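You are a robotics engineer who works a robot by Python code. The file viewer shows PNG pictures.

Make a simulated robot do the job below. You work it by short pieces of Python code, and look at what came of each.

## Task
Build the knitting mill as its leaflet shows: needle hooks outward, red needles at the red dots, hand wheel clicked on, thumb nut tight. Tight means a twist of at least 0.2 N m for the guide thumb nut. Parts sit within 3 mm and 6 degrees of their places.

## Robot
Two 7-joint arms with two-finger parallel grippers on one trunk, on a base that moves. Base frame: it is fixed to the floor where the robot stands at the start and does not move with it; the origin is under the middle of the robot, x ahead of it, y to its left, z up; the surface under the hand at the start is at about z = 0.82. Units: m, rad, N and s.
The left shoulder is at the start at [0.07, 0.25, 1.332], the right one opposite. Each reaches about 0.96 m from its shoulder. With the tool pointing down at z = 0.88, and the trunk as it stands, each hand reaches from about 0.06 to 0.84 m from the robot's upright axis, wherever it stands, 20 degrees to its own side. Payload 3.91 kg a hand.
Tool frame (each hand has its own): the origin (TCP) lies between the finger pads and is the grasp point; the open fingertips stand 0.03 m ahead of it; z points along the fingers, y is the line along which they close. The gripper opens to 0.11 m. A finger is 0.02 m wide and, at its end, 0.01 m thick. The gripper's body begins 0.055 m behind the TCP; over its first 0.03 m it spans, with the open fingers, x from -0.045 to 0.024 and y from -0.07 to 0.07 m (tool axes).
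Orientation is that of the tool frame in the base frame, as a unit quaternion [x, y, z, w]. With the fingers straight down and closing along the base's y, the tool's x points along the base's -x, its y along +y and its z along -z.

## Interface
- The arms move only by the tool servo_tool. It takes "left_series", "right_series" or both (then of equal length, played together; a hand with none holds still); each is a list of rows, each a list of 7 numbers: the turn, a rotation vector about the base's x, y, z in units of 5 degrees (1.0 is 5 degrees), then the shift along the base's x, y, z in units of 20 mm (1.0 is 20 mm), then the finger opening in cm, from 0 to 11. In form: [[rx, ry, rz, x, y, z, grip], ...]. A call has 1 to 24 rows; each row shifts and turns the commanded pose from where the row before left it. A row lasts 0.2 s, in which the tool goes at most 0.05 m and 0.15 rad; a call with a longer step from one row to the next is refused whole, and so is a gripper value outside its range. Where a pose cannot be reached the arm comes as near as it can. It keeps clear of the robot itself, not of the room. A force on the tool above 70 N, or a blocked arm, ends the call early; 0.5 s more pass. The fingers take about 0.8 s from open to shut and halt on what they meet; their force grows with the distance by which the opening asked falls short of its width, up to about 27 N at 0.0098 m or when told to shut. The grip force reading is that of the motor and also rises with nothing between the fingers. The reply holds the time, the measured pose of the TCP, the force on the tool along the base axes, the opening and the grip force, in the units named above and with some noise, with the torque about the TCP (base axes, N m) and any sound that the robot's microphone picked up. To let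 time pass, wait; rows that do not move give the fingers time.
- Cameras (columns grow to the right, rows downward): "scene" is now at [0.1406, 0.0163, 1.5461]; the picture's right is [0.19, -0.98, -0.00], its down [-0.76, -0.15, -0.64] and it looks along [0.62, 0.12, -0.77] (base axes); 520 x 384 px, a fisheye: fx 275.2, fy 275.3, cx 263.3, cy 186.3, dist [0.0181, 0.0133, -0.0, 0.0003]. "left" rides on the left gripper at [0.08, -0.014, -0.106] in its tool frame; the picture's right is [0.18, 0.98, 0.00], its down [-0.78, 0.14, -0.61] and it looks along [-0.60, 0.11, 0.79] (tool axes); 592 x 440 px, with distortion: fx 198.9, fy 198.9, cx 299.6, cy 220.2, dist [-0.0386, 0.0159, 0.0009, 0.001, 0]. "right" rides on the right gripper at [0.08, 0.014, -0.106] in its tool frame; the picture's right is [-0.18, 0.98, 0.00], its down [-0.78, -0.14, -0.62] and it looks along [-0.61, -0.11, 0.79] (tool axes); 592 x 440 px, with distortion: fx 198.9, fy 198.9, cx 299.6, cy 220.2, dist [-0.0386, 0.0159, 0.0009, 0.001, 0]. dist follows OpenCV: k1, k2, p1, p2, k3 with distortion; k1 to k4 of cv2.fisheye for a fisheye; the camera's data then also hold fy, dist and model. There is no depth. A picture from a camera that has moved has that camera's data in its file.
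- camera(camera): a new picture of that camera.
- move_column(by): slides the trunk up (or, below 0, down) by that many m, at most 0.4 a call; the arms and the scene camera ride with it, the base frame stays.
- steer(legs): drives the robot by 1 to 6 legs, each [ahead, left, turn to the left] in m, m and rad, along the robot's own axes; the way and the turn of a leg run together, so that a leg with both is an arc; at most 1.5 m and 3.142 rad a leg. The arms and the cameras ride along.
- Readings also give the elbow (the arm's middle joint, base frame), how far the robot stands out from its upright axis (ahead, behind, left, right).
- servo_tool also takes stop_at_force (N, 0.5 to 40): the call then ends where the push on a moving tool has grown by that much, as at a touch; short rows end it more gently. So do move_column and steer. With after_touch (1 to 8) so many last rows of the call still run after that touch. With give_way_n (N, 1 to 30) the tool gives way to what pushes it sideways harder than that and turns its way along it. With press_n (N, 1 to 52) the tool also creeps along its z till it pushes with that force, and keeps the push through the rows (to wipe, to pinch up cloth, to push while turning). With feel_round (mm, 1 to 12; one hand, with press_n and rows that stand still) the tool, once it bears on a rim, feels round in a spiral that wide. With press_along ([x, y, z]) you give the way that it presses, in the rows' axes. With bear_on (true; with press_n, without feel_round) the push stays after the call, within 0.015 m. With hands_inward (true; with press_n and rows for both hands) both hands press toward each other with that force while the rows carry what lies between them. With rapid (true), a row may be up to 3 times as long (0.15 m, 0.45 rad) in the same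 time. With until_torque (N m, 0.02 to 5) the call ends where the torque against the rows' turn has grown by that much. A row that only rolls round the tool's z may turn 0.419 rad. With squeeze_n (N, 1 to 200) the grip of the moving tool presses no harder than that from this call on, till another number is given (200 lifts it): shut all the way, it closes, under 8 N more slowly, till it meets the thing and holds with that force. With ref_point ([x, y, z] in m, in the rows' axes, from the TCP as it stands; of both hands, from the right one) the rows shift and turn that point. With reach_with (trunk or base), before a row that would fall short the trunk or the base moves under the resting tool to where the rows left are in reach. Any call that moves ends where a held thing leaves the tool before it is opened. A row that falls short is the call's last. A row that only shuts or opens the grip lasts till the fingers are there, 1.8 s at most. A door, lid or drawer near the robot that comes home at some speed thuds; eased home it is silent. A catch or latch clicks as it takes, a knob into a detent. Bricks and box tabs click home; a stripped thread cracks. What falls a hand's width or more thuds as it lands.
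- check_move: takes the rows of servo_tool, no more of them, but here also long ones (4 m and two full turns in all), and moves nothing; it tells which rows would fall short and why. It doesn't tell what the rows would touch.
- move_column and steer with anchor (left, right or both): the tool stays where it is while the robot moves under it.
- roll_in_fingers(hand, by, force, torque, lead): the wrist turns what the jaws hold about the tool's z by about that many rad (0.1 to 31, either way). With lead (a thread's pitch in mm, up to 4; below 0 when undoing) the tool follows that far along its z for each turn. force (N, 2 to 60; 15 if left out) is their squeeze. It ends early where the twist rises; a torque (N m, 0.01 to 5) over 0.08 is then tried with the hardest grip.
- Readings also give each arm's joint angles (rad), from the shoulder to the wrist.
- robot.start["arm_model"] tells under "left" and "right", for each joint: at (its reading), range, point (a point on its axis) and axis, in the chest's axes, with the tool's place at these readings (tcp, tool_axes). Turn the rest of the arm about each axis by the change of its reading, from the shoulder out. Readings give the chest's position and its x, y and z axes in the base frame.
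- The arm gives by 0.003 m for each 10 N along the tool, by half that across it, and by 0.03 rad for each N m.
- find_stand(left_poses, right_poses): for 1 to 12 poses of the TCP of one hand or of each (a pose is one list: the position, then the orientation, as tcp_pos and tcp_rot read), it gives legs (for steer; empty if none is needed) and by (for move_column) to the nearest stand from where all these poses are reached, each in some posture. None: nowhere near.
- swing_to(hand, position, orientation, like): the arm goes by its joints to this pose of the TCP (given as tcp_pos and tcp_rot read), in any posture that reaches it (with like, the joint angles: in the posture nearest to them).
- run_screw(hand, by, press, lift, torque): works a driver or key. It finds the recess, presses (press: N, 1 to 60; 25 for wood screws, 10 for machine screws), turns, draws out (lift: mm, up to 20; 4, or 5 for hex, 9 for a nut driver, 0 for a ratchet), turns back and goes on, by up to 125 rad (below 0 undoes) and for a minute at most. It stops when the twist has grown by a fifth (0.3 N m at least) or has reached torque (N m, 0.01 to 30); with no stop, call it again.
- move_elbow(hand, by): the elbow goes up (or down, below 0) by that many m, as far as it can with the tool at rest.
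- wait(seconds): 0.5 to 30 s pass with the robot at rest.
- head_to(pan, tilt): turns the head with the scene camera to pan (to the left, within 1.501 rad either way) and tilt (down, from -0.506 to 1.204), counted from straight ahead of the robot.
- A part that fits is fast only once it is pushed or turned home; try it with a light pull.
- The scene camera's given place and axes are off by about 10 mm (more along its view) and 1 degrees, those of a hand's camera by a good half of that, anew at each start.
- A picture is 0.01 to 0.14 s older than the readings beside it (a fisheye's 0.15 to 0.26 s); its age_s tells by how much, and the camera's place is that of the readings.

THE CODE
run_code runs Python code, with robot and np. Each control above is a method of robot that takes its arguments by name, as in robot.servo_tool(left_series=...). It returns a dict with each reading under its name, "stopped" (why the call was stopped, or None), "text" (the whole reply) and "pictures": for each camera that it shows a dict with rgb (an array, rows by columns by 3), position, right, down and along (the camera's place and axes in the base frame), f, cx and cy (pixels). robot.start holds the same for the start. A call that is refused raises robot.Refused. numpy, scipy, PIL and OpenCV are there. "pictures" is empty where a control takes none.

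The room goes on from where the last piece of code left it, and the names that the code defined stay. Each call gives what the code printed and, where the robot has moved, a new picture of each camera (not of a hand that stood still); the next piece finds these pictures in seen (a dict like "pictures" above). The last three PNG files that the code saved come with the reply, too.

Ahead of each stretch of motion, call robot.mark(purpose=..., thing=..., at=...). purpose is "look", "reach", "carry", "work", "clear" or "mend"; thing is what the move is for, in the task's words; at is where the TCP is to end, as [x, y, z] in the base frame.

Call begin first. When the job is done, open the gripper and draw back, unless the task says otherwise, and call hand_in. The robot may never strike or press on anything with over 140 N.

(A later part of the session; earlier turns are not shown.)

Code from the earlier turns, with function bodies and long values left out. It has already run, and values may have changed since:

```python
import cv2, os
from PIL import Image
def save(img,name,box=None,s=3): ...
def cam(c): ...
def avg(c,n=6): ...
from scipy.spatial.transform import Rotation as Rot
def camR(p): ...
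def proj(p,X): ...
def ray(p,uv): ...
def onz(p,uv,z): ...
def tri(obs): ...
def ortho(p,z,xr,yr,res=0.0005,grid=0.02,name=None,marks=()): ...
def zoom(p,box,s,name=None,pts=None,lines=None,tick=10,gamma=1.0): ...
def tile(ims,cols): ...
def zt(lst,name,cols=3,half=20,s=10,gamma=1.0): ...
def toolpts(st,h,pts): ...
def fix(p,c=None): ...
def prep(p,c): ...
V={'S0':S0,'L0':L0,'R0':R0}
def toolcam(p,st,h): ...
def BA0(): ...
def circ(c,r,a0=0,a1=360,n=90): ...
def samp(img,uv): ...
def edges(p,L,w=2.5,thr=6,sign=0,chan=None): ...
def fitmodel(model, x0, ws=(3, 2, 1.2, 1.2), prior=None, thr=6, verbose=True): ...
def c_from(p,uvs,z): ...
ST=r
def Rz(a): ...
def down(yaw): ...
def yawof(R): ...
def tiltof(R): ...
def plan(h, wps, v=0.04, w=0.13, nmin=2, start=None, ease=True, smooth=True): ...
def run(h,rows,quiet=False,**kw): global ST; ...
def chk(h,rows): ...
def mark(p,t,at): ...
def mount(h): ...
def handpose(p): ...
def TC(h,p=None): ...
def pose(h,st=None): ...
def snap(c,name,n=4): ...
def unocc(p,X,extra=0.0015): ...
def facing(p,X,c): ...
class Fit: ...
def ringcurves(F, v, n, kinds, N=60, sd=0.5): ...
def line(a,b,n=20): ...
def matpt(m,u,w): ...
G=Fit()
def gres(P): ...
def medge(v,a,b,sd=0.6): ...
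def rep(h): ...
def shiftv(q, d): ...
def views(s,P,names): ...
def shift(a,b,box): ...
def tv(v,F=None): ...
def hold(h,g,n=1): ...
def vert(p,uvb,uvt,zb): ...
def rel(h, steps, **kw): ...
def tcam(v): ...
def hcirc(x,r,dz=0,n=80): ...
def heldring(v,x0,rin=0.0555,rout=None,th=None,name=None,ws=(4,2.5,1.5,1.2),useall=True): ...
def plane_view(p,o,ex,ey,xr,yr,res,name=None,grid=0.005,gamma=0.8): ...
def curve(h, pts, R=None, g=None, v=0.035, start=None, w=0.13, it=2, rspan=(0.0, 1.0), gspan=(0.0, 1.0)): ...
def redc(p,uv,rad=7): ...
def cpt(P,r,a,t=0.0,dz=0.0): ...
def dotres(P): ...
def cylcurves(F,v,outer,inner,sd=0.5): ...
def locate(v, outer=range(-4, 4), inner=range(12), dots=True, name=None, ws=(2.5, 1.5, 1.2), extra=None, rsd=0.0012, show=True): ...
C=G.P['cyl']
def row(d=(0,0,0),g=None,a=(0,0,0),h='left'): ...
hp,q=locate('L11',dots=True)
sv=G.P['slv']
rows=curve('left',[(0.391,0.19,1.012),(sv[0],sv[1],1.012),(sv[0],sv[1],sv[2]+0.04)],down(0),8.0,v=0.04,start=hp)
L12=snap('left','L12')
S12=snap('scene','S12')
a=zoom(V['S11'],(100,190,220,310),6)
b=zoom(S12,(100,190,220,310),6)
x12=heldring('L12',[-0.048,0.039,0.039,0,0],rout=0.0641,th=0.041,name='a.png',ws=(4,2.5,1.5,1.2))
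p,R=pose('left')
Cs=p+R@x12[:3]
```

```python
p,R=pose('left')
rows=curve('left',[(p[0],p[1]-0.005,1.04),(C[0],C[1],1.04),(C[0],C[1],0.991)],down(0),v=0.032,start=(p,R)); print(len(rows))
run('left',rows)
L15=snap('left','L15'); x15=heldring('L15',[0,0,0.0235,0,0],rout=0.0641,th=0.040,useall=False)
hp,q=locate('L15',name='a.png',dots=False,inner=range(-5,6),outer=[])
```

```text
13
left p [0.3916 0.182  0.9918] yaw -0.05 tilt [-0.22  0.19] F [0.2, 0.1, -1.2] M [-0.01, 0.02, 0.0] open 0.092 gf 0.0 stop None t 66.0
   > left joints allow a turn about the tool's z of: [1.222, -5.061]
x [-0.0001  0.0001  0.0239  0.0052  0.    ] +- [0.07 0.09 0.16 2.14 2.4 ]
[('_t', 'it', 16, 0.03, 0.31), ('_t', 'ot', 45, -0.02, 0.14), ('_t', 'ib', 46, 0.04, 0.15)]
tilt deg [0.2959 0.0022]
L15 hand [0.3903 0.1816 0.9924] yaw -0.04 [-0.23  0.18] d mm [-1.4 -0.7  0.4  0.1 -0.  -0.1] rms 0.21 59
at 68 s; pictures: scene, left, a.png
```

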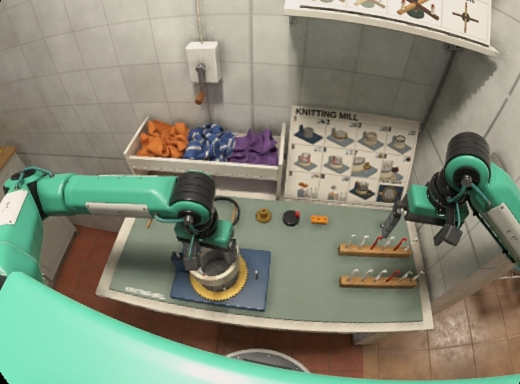

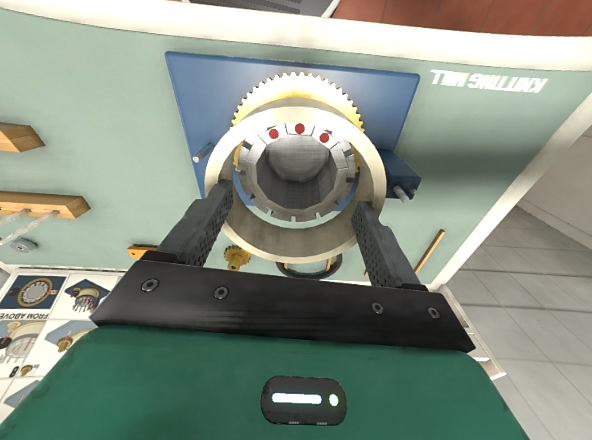

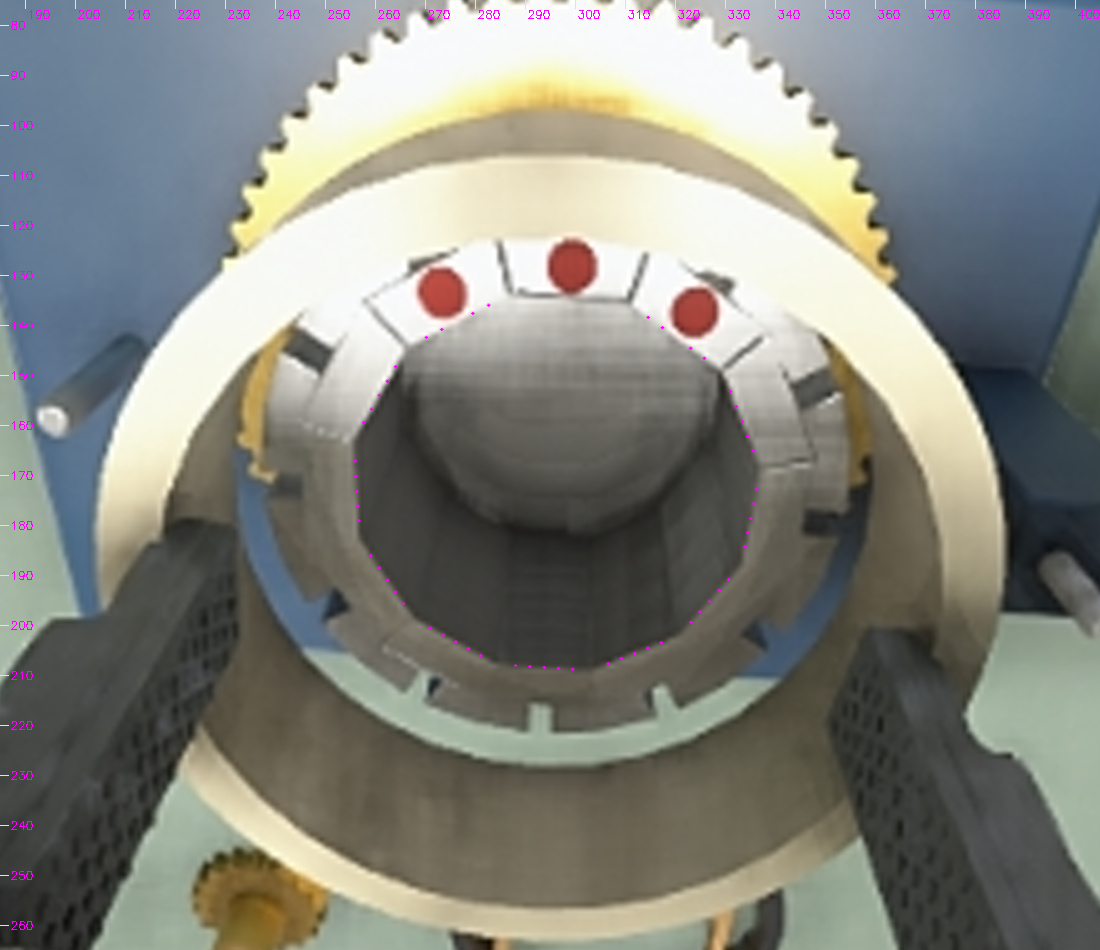

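```python
def botc(hp,x,h): return hp[0]+hp[1]@(x[:3]+Rot.from_rotvec([x[3],x[4],0]).as_matrix()@[0,0,h])
b=botc(hp,x15,0.04); d=C[:3]-b; print(b,d)
dz=0.9497-hp[0][2]
rows=[row((d[0],d[1],-0.004)),row((0,0,-0.004))]; n=8; rows+=[row((0,0,(dz+0.008)/n))]*n
run('left',rows,stop_at_force=4.0)
L16=snap('left','L16'); hp,q=locate('L16',dots=True,inner=range(-4,5),outer=[])
```

```text
[0.3901 0.1813 0.9285] [ 0.0014  0.0002 -0.0119]
left p [0.3919 0.1828 0.9483] yaw 0.08 tilt [-0.19  0.17] F [0.5, -0.3, -2.2] M [-0.01, 0.0, -0.02] open 0.092 gf 0.0 stop None t 72.3
   > left joints allow a turn about the tool's z of: [1.396, -5.236]
L16 hand [0.3919 0.182  0.9495] yaw -0.00 [-0.18  0.18] d mm [-0.1 -0.8  1.2  0.   0.1 -1.5] rms 0.23 57
at 74 s; pictures: scene, left
```

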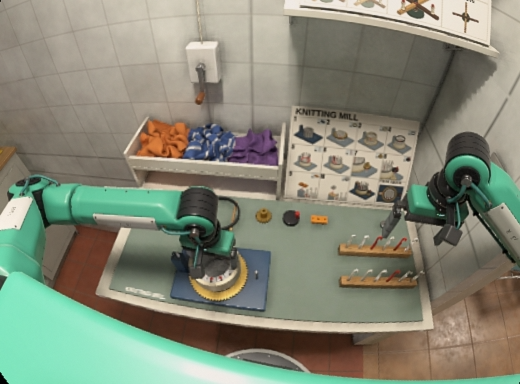

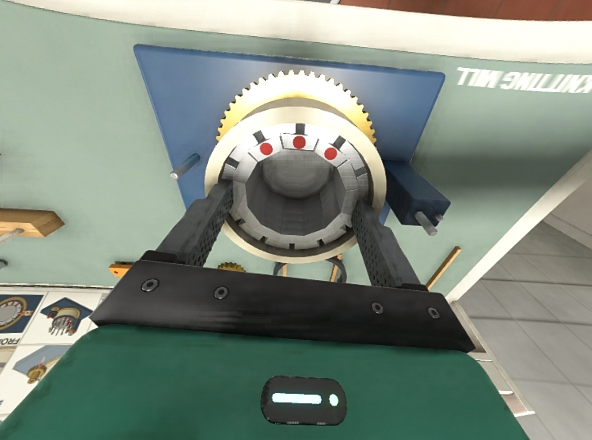

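```python
mark('clear','cam sleeve',(C[0],C[1],0.98))
run('left',[row(g=8.0)]+[row((0,0,0.006),8.0),row((0,0,0.014),8.0),row((0.004,0,0.012),8.0)],quiet=True)
L17=snap('left','L17'); hp,q=locate('L17',dots=True,outer=[])
zoom(q,(150,20,480,280),4,'a.png',lines=[circ((C[0],C[1],0.8942),0.0641)])
bk=G.P['blk']; print(bk)
mark('reach','black retaining ring',(bk[0],bk[1],bk[2]+0.022))
rows=curve('left',[(0.43,0.19,0.99),(bk[0],bk[1],0.985),(bk[0],bk[1],bk[2]+0.045)],down(0),8.0,v=0.032,start=hp); print(len(rows))
run('left',rows)
L18=snap('left','L18'); x18=heldring('L18',[0,0,0.045,0,0],rout=0.0621,th=0.01,name='b.png',useall=False)
```

```text
L17 hand [0.3959 0.1819 0.9814] yaw -0.05 [-0.14  0.22] d mm [-0.1 -0.2  0.5  0.   0.1  0.2] rms 0.54 68
[0.588  0.2366 0.8442 0.0555 0.0619 0.008 ]
11
left p [0.5892 0.2374 0.8885] yaw -0.03 tilt [-0.13  0.06] F [0.6, 0.2, 0.8] M [0.02, -0.02, 0.0] open 0.0795 gf 0.0 stop None t 79.4
   > left joints allow a turn about the tool's z of: [0.698, -5.76]
x [ 0.0005 -0.0011  0.0449 -0.0017 -0.0059] +- [0.07 0.1  0.2  4.34 3.62]
[('_t', 'it', 17, 0.05, 0.14), ('_t', 'ot', 46, -0.01, 0.21), ('_t', 'ib', 26, 0.0, 0.23)]
tilt deg [-0.0979 -0.3397]
at 79 s; pictures: scene, left, a.png, b.png
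```

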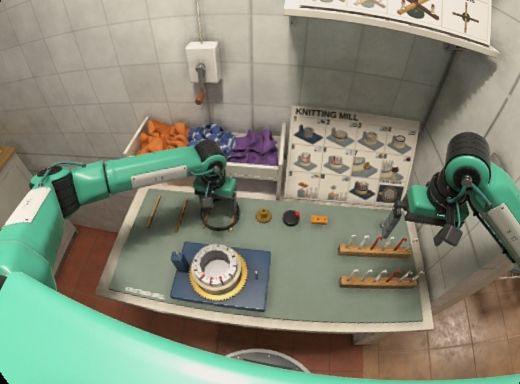

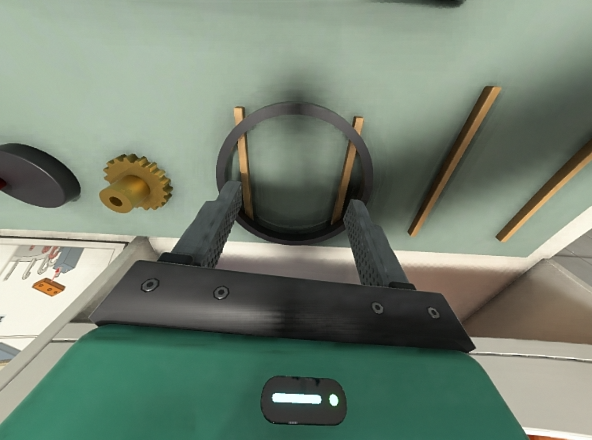

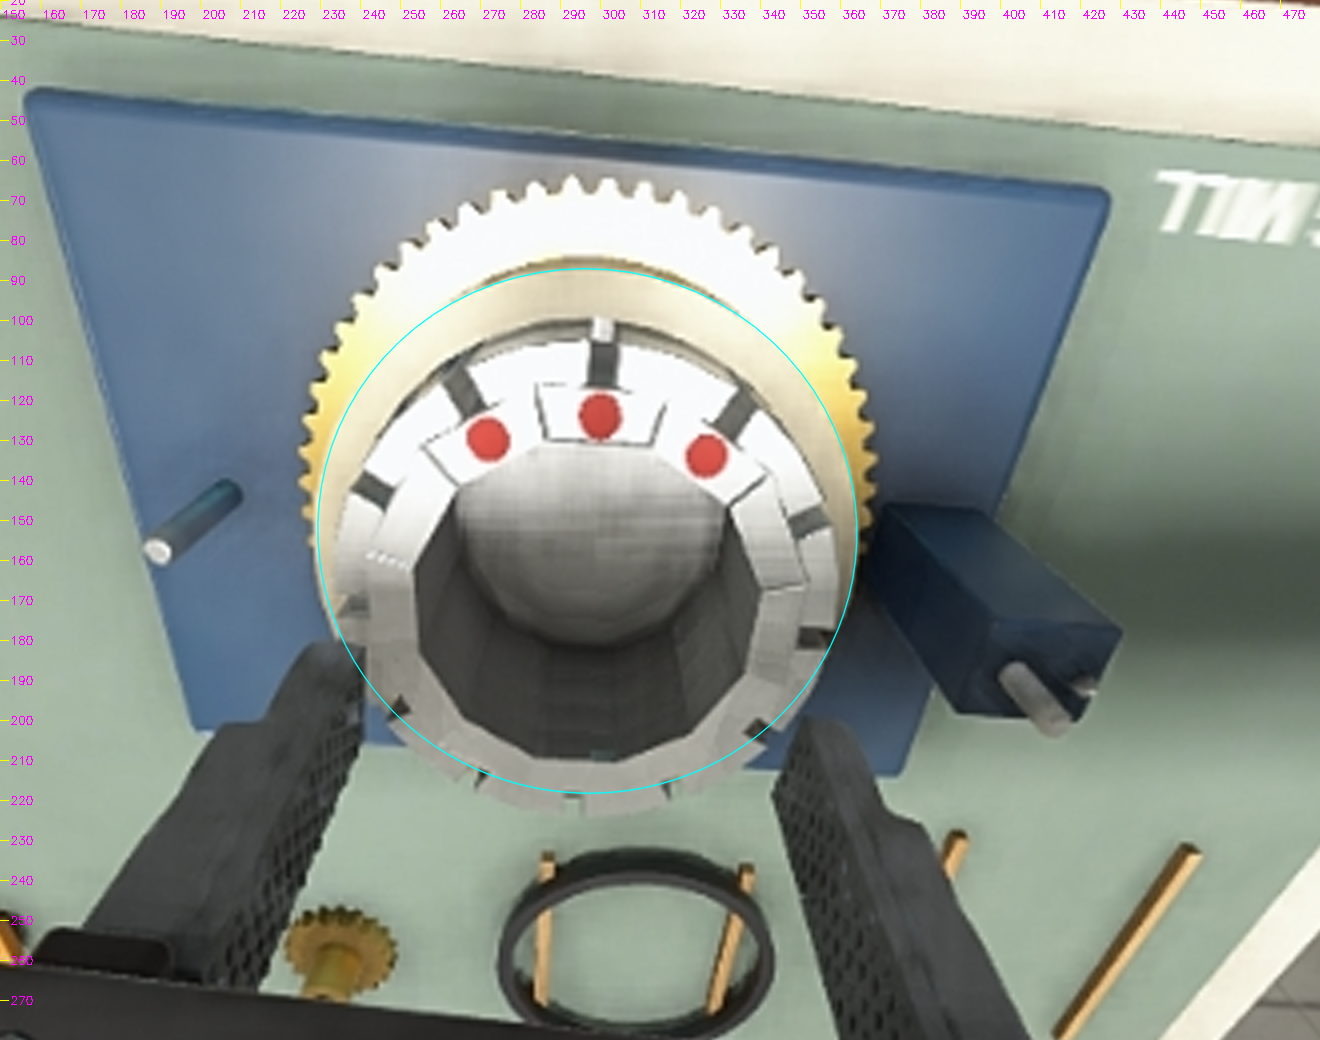

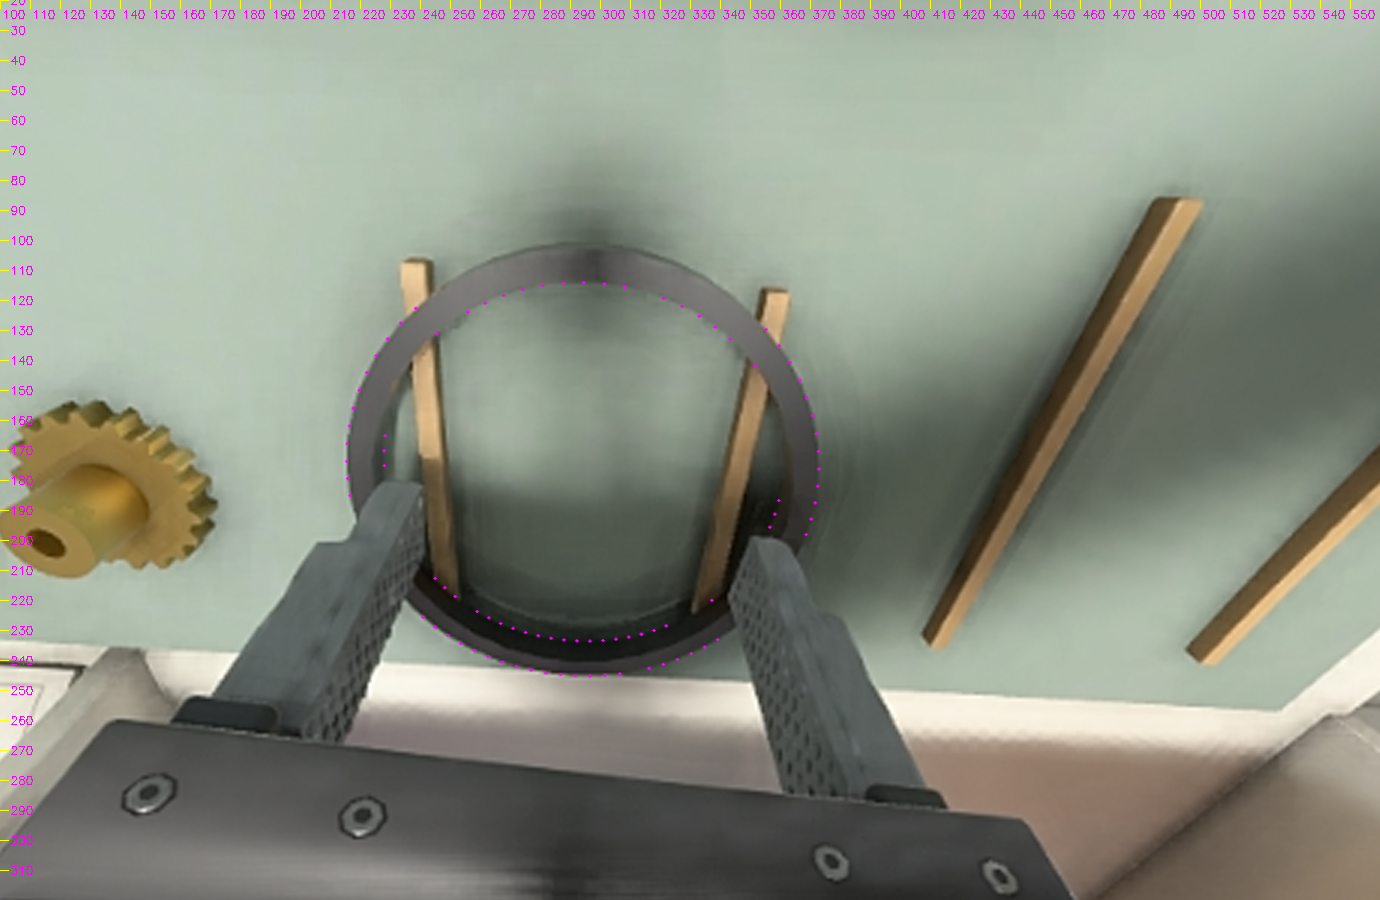

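```python
run('left',rel('left',[((-0.0005,-0.0011,-0.010),None,8.0),((-0.0005,-0.0011,-0.0218),None,8.3)],v=0.01)+[row(g=9.9)])
if ST['left_opening']<0.096:
    mark('carry','black retaining ring',(C[0],C[1],0.949))
    run('left',rel('left',[((0,0,0.03),None,None)],v=0.014))
    L19=snap('left','L19'); x19=heldring('L19',[0,0,0.0245,0,0],rout=0.0621,th=0.01,name='a.png',useall=False)
```

```text
left p [0.5874 0.2367 0.869 ] yaw -0.10 tilt [-0.11 -0.29] F [0.2, 0.7, 4.3] M [-0.05, 0.05, -0.04] open 0.0917 gf 0.1 stop None t 85.3
   > left joints allow a turn about the tool's z of: [0.698, -5.76]
left p [0.5888 0.2361 0.8961] yaw -0.01 tilt [ 0.09 -0.3 ] F [0.2, 0.2, -0.4] M [-0.01, -0.01, 0.0] open 0.0917 gf 0.1 stop None t 87.4
   > left joints allow a turn about the tool's z of: [0.698, -5.76]
x [-0.0004  0.0002  0.0244 -0.0019 -0.001 ] +- [0.07 0.09 0.17 3.25 3.01]
[('_t', 'it', 19, 0.03, 0.3), ('_t', 'ot', 45, -0.14, 0.11), ('_t', 'ib', 33, 0.21, 0.15)]
tilt deg [-0.1072 -0.057 ]
at 89 s; pictures: scene, left, a.png
```

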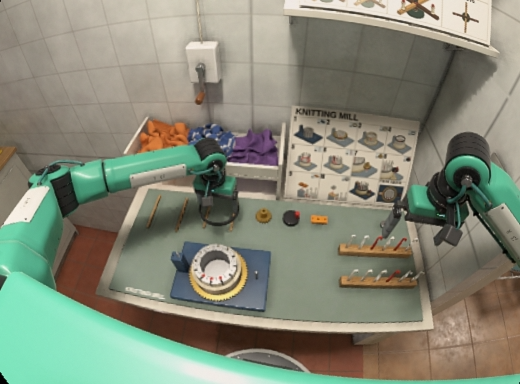

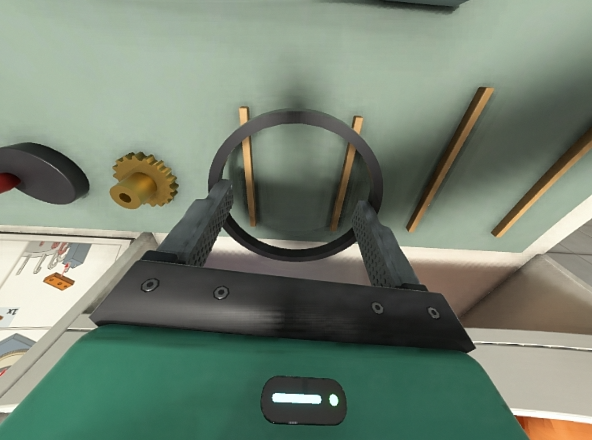

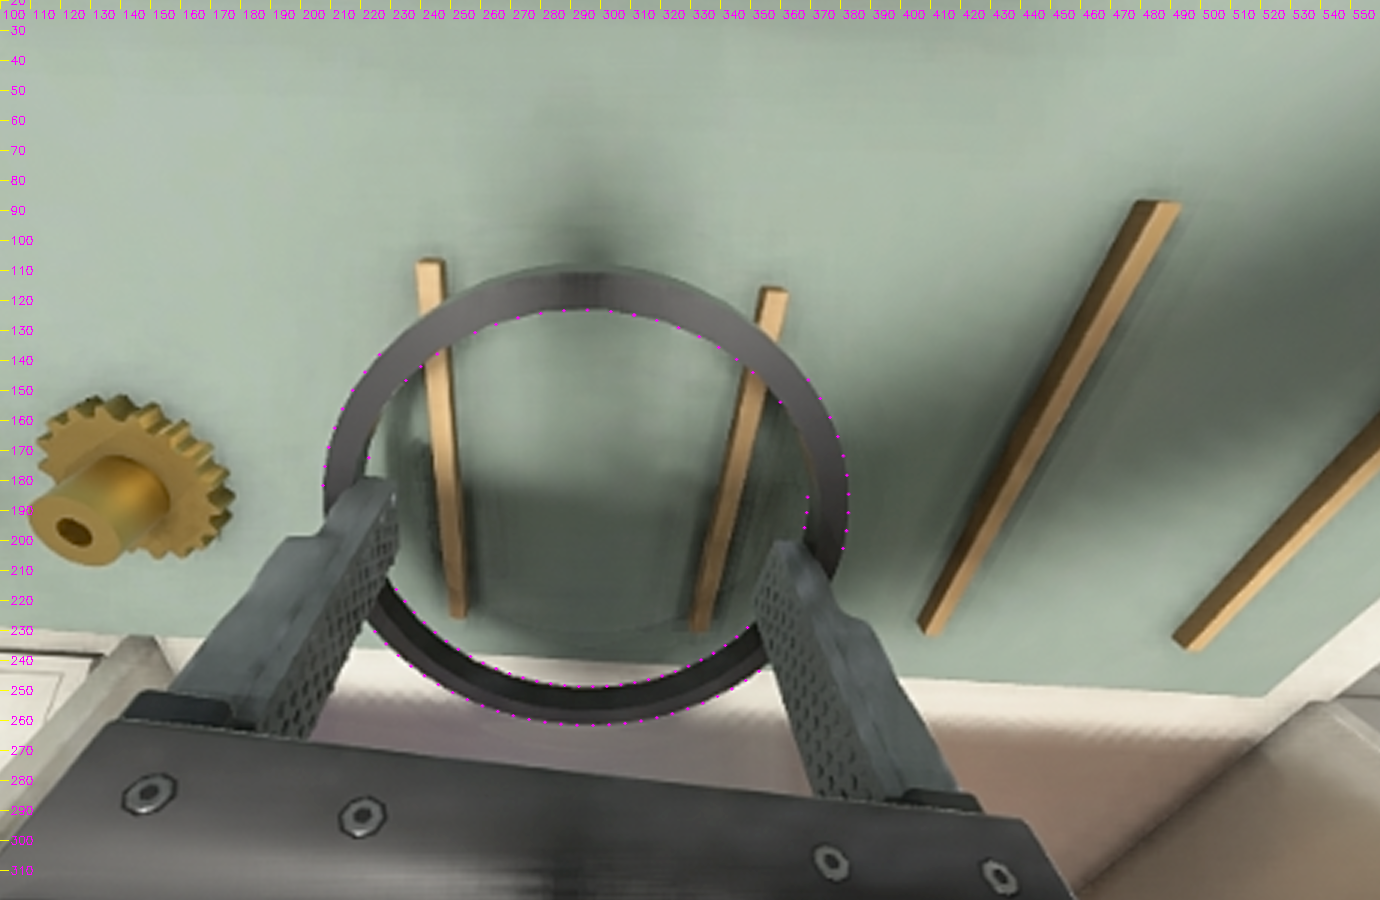

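```python
p,R=pose('left')
rows=curve('left',[(p[0]-0.03,p[1]-0.02,0.992),(C[0],C[1],0.992),(C[0],C[1],0.959)],down(0),v=0.032,start=(p,R)); print(len(rows))
run('left',rows)
L20=snap('left','L20'); x20=heldring('L20',x19,rout=0.0621,th=0.0097,useall=False)
hp,q=locate('L20',name='a.png',dots=True,inner=range(-4,5),outer=[])
b=botc(hp,x20,0.01); d=C[:3]-b; print(b,d)
```

```text
11
left p [0.3905 0.1824 0.9599] yaw -0.00 tilt [-0.03  0.07] F [0.5, -0.4, -0.2] M [0.0, 0.02, 0.03] open 0.0917 gf 0.0 stop None t 94.1
   > left joints allow a turn about the tool's z of: [1.396, -5.061]
x [-0.0003  0.0002  0.0244 -0.0009  0.0012] +- [0.07 0.1  0.17 3.25 2.94]
[('_t', 'it', 15, 0.08, 0.24), ('_t', 'ot', 46, -0.06, 0.21), ('_t', 'ib', 35, 0.09, 0.14)]
tilt deg [-0.0495  0.0679]
L20 hand [0.3895 0.1815 0.9609] yaw -0.05 [-0.03  0.07] d mm [-1.3 -1.   0.9  0.   0.2 -0.8] rms 0.22 57
[0.3898 0.1817 0.9265] [ 0.0017 -0.0002 -0.01  ]
at 96 s; pictures: scene, left, a.png
```

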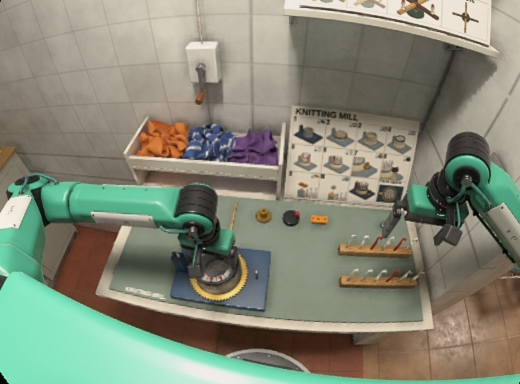

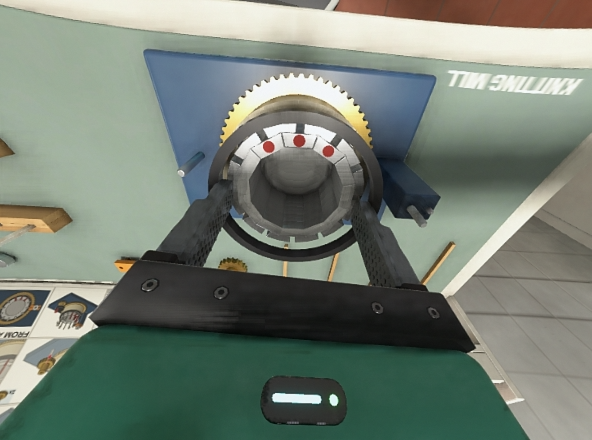

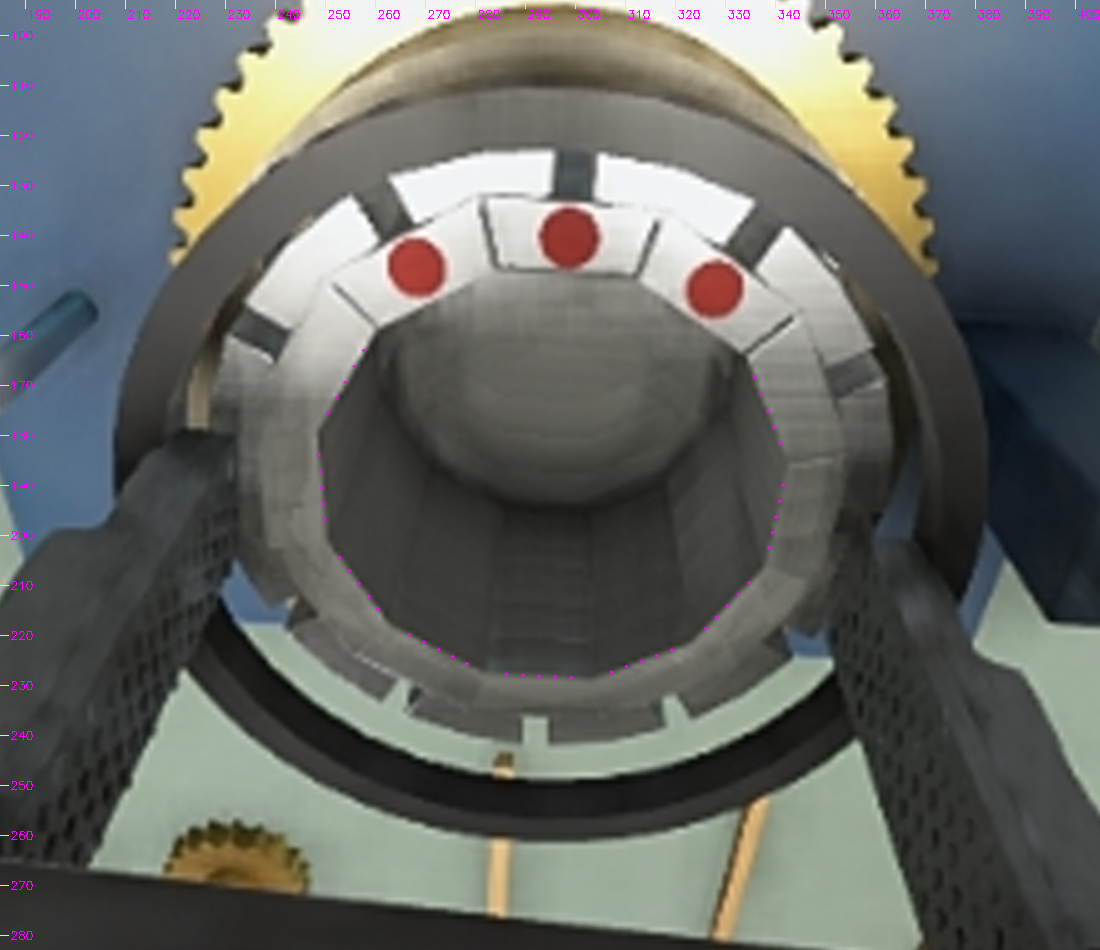

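```python
dz=0.9484-hp[0][2]
rows=[row((d[0],d[1],-0.004)),row((0,0,-0.003))]; n=3; rows+=[row((0,0,(dz+0.007)/n))]*n
run('left',rows,stop_at_force=4.0)
L21=snap('left','L21'); hp,q=locate('L21',dots=True,inner=range(-4,5),outer=[],name='a.png')
for box in [(250,108,340,122),(250,250,340,264)]: print(shift(V['L20'],V['L21'],box))
```

```text
left p [0.3919 0.1819 0.9489] yaw 0.01 tilt [0.04 0.02] F [0.0, 0.0, 1.8] M [0.06, 0.03, -0.01] open 0.0917 gf 0.0 stop None t 99.2
   > left joints allow a turn about the tool's z of: [1.396, -5.236]
L21 hand [0.3917 0.1809 0.9488] yaw -0.08 [0.05 0.04] d mm [-0.2 -1.  -0.1  0.   0.1 -1.1] rms 0.22 57
[-1.4067  0.0475]
[ 0.0959 -0.0266]
at 101 s; pictures: scene, left, a.png
```

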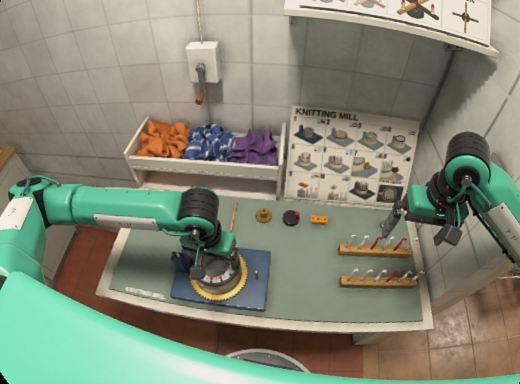

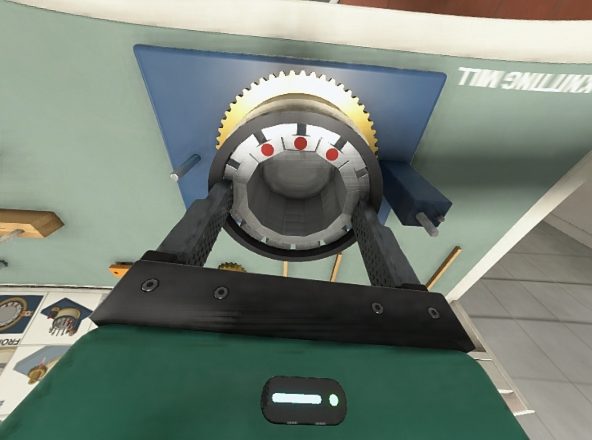

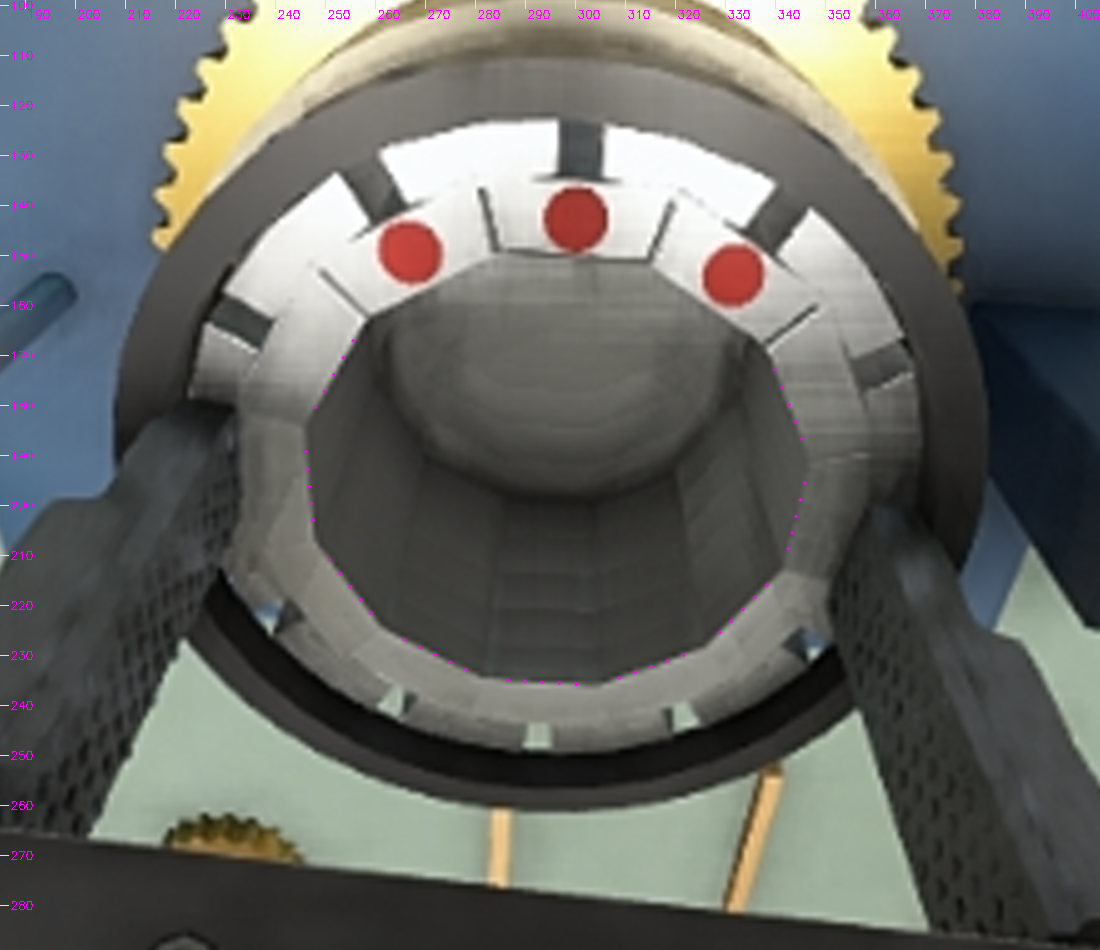

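```python
mark('clear','black retaining ring',(C[0],C[1],0.98))
run('left',[row(g=8.0)]+[row((0,0,0.006),8.0),row((0,0,0.014),8.0),row((0,0,0.012),8.0)])
L22=snap('left','L22',6); S22=snap('scene','S22',6); hp,q=locate('L22',dots=True,outer=[])
zoom(q,(200,60,400,240),7,'a.png',lines=[circ((C[0],C[1],0.904),0.0621)]); zoom(S22,(150,225,290,320),8,'b.png');
```

```text
left p [0.3916 0.1812 0.9802] yaw -0.06 tilt [0.08 0.18] F [0.4, 0.1, -0.6] M [-0.02, 0.01, -0.04] open 0.0799 gf 0.0 stop None t 103.1
   > left joints allow a turn about the tool's z of: [1.222, -5.061]
L22 hand [0.3918 0.1809 0.9802] yaw -0.08 [0.08 0.18] d mm [ 0.2 -0.3  0.  -0.   0.1 -0.4] rms 0.48 69
at 103 s; pictures: scene, left, a.png, b.png
```

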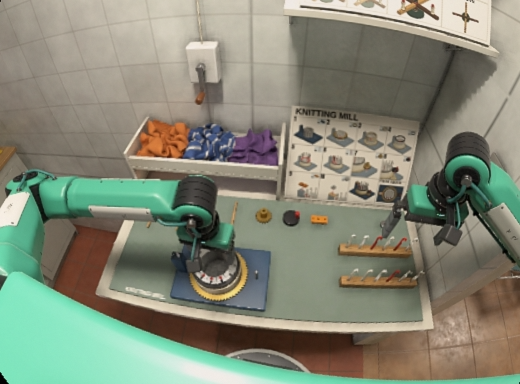

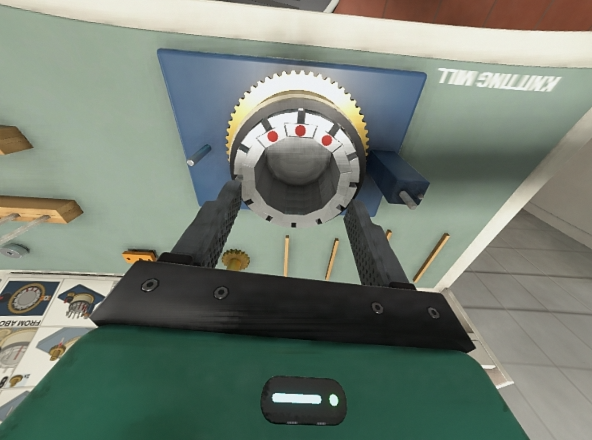

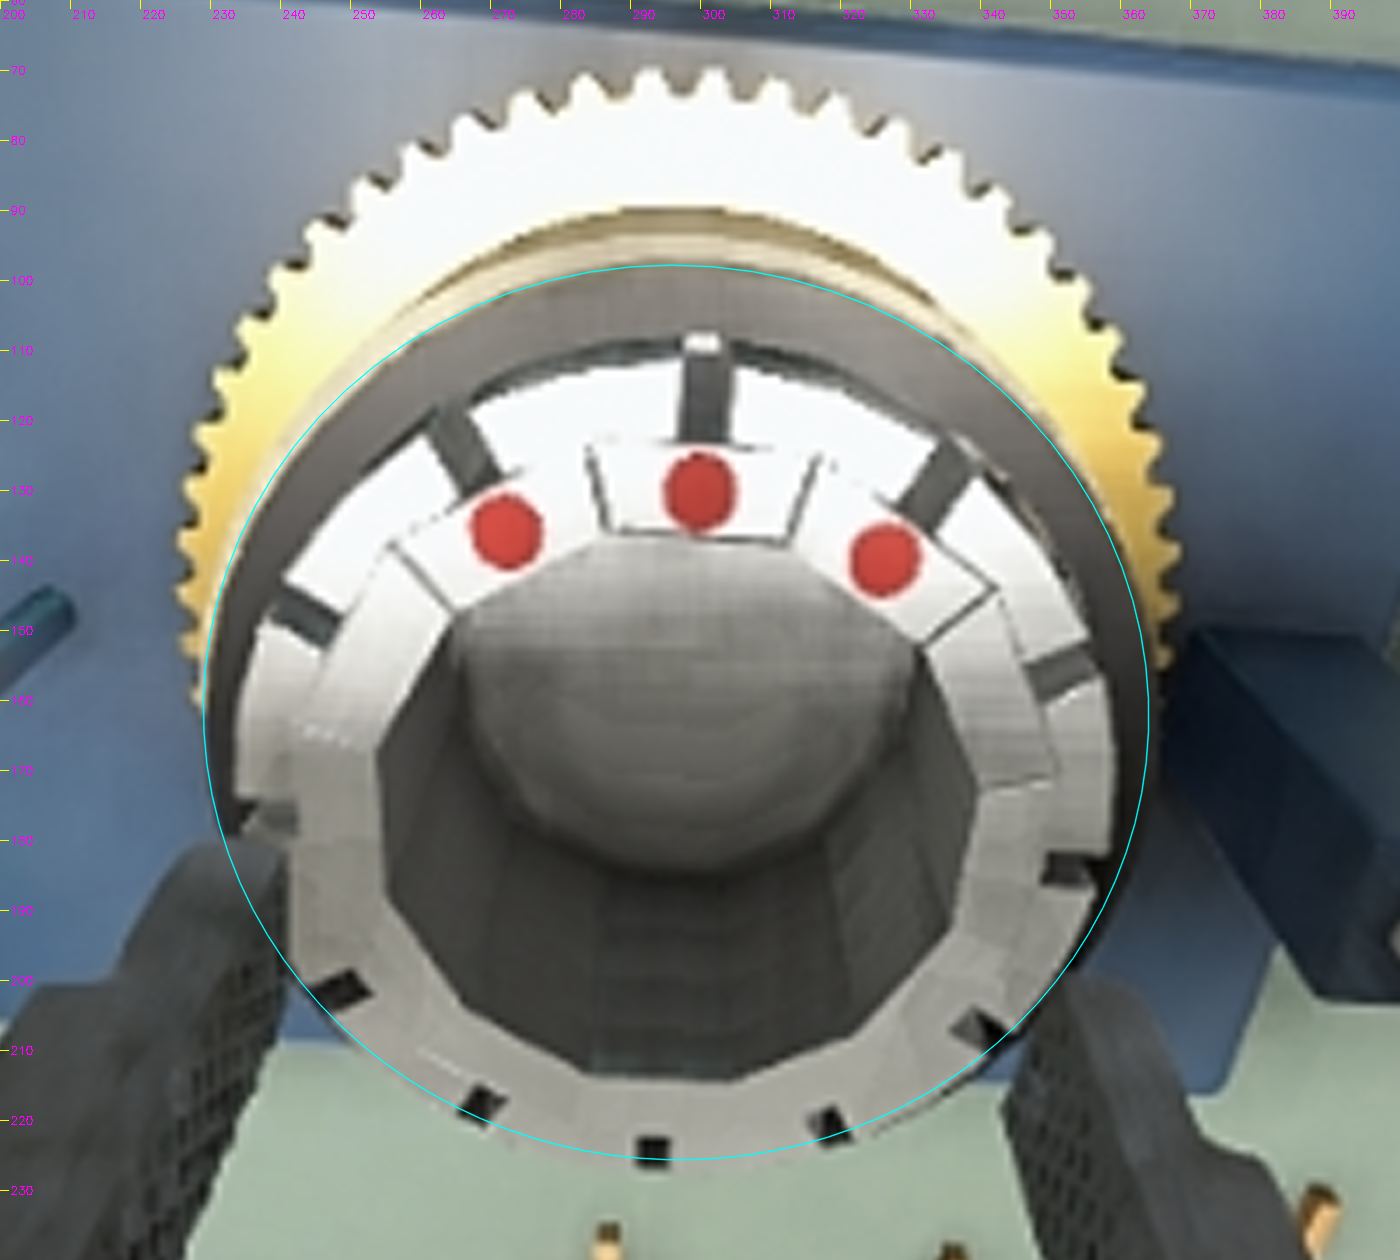

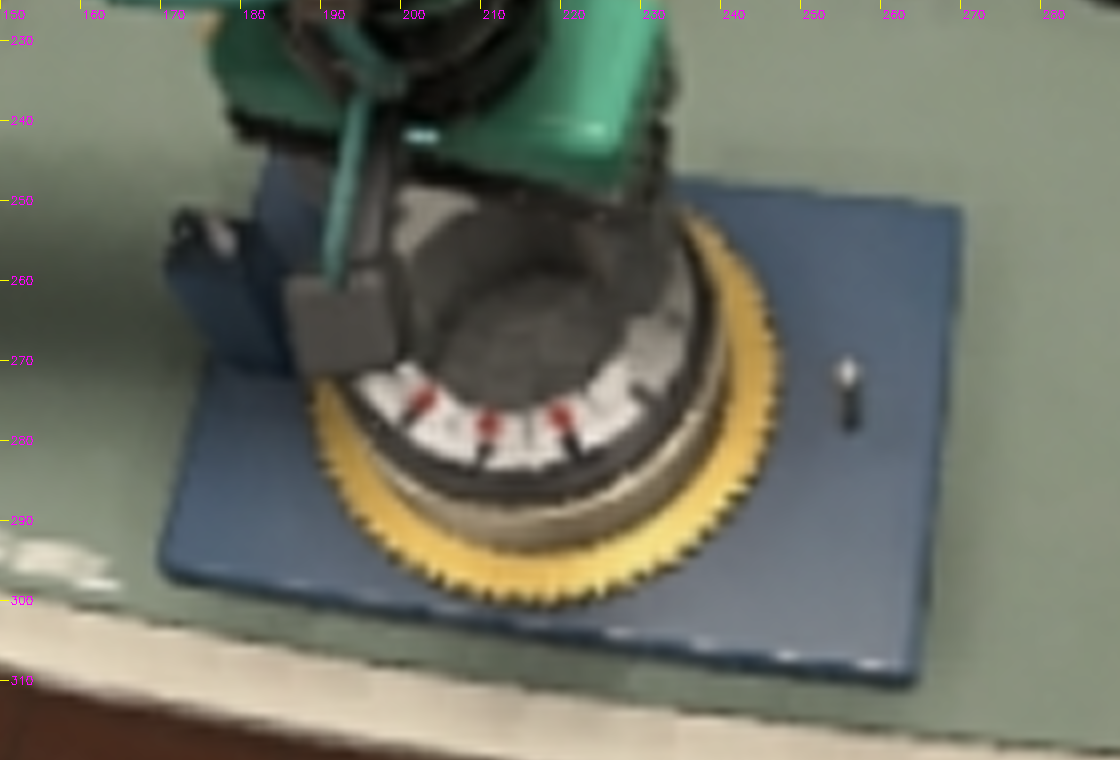

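```python
S=tv('S0');R_=tv('R0');L=tv('L0')
nbR=[(340.3,109.5),(317.8,116.5),(296,123),(276,129.3),(256.5,135.8),(237.3,142.2),(348,164.5),(329,169),(310.5,173.8),(292.5,178.5),(275,183.3),(258.5,187.7)]
nbS=[(348,279.5),(361.5,280),(374.8,280.3),(386.8,280.7),(399,280.8),(410.8,280.5),(346.3,247),(358.8,247.7),(371,248.3),(383,248.8),(394.3,249.3),(405.5,249.5)]
for a,b in zip(nbR,nbS): print(tri([(R_,a),(S,b)]))
print('tops')
for a,b in [((344.5,119.5),(356.3,269.3)),((319,128),(370.3,270.2)),((293,135.5),(384.2,270.3)),((269,143),(397.2,271)),((353,181),(353.8,234.7)),((331,186.5),(366.7,236)),((310,191.7),(379.7,236.8)),((270,202),(404.5,238))]: print(tri([(R_,a),(S,b)]))
q10=locate('L10',dots=True,inner=range(-4,5),outer=[])[1]; q22=locate('L22',dots=True,outer=[])[1]
def slotview(q,k,xr=(0.036,0.064),yr=(-0.01,0.01),res=0.00005,z=0,grid=0.002):
    a=G.P['cy2'][0]+np.radians(30*k); return plane_view(q,G.P['cyl'][:3]+[0,0,z],(np.cos(a),np.sin(a),0),(np.sin(a),-np.cos(a),0),xr,yr,res,grid=grid,gamma=1)
Image.fromarray(tile([slotview(q,k) for k in (4,6,7) for q in (q10,q22)],2)).save('a.png')
zoom(V['L8'],(0,110,110,275),8,'b.png');
```

```text
(array([ 0.4355, -0.164 ,  0.8599]), [array([0.1, 0.1]), array([0. , 0.1])])
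(array([ 0.4395, -0.2021,  0.8597]), [array([0.1, 0.1]), array([0. , 0.1])])
(array([ 0.4427, -0.2401,  0.8615]), [array([0.2, 0.2]), array([0.1, 0.1])])
(array([ 0.4467, -0.2766,  0.8597]), [array([0.2, 0.1]), array([0.1, 0.1])])
(array([ 0.4503, -0.3136,  0.8607]), [array([0., 0.]), array([0., 0.])])
(array([ 0.4542, -0.3506,  0.8625]), [array([0.1, 0.1]), array([0.1, 0.1])])
(array([ 0.5361, -0.1545,  0.8567]), [array([0., 0.]), array([0., 0.])])
(array([ 0.5392, -0.192 ,  0.8571]), [array([0.1, 0.3]), array([0. , 0.2])])
(array([ 0.543 , -0.2297,  0.8569]), [array([0.2, 0.3]), array([0. , 0.3])])
(array([ 0.5463, -0.2674,  0.858 ]), [array([0.2, 0.4]), array([0.1, 0.3])])
(array([ 0.5526, -0.3064,  0.8535]), [array([0.2, 0.4]), array([0.1, 0.3])])
(array([ 0.554 , -0.342 ,  0.8585]), [array([0.4, 0.5]), array([0.1, 0.4])])
tops
(array([ 0.4385, -0.168 ,  0.9225]), [array([0.4, 0.6]), array([0.1, 0.4])])
(array([ 0.4429, -0.2054,  0.921 ]), [array([0. , 0.1]), array([0., 0.])])
(array([ 0.4473, -0.2443,  0.9202]), [array([0.4, 0.5]), array([0.2, 0.3])])
(array([ 0.4524, -0.2836,  0.9154]), [array([0.4, 0.3]), array([0.1, 0.2])])
(array([ 0.5393, -0.1582,  0.9209]), [array([0.1, 0.5]), array([-0. ,  0.3])])
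(array([ 0.5447, -0.1962,  0.917 ]), [array([0. , 0.1]), array([-0. ,  0.1])])
(array([ 0.5482, -0.2344,  0.9174]), [array([0. , 0.1]), array([0. , 0.1])])
(array([ 0.5563, -0.3111,  0.9175]), [array([0. , 0.1]), array([0. , 0.1])])
L10 hand [0.3917 0.1815 0.9487] yaw -0.02 [-0.06 -0.02] d mm [-0.2 -0.5  0.5  0.1  0.1 -0.9] rms 0.26 57
L22 hand [0.3918 0.1809 0.9802] yaw -0.08 [0.08 0.18] d mm [ 0.2 -0.3  0.  -0.   0.1 -0.4] rms 0.48 69
at 103 s; pictures: a.png, b.png
```

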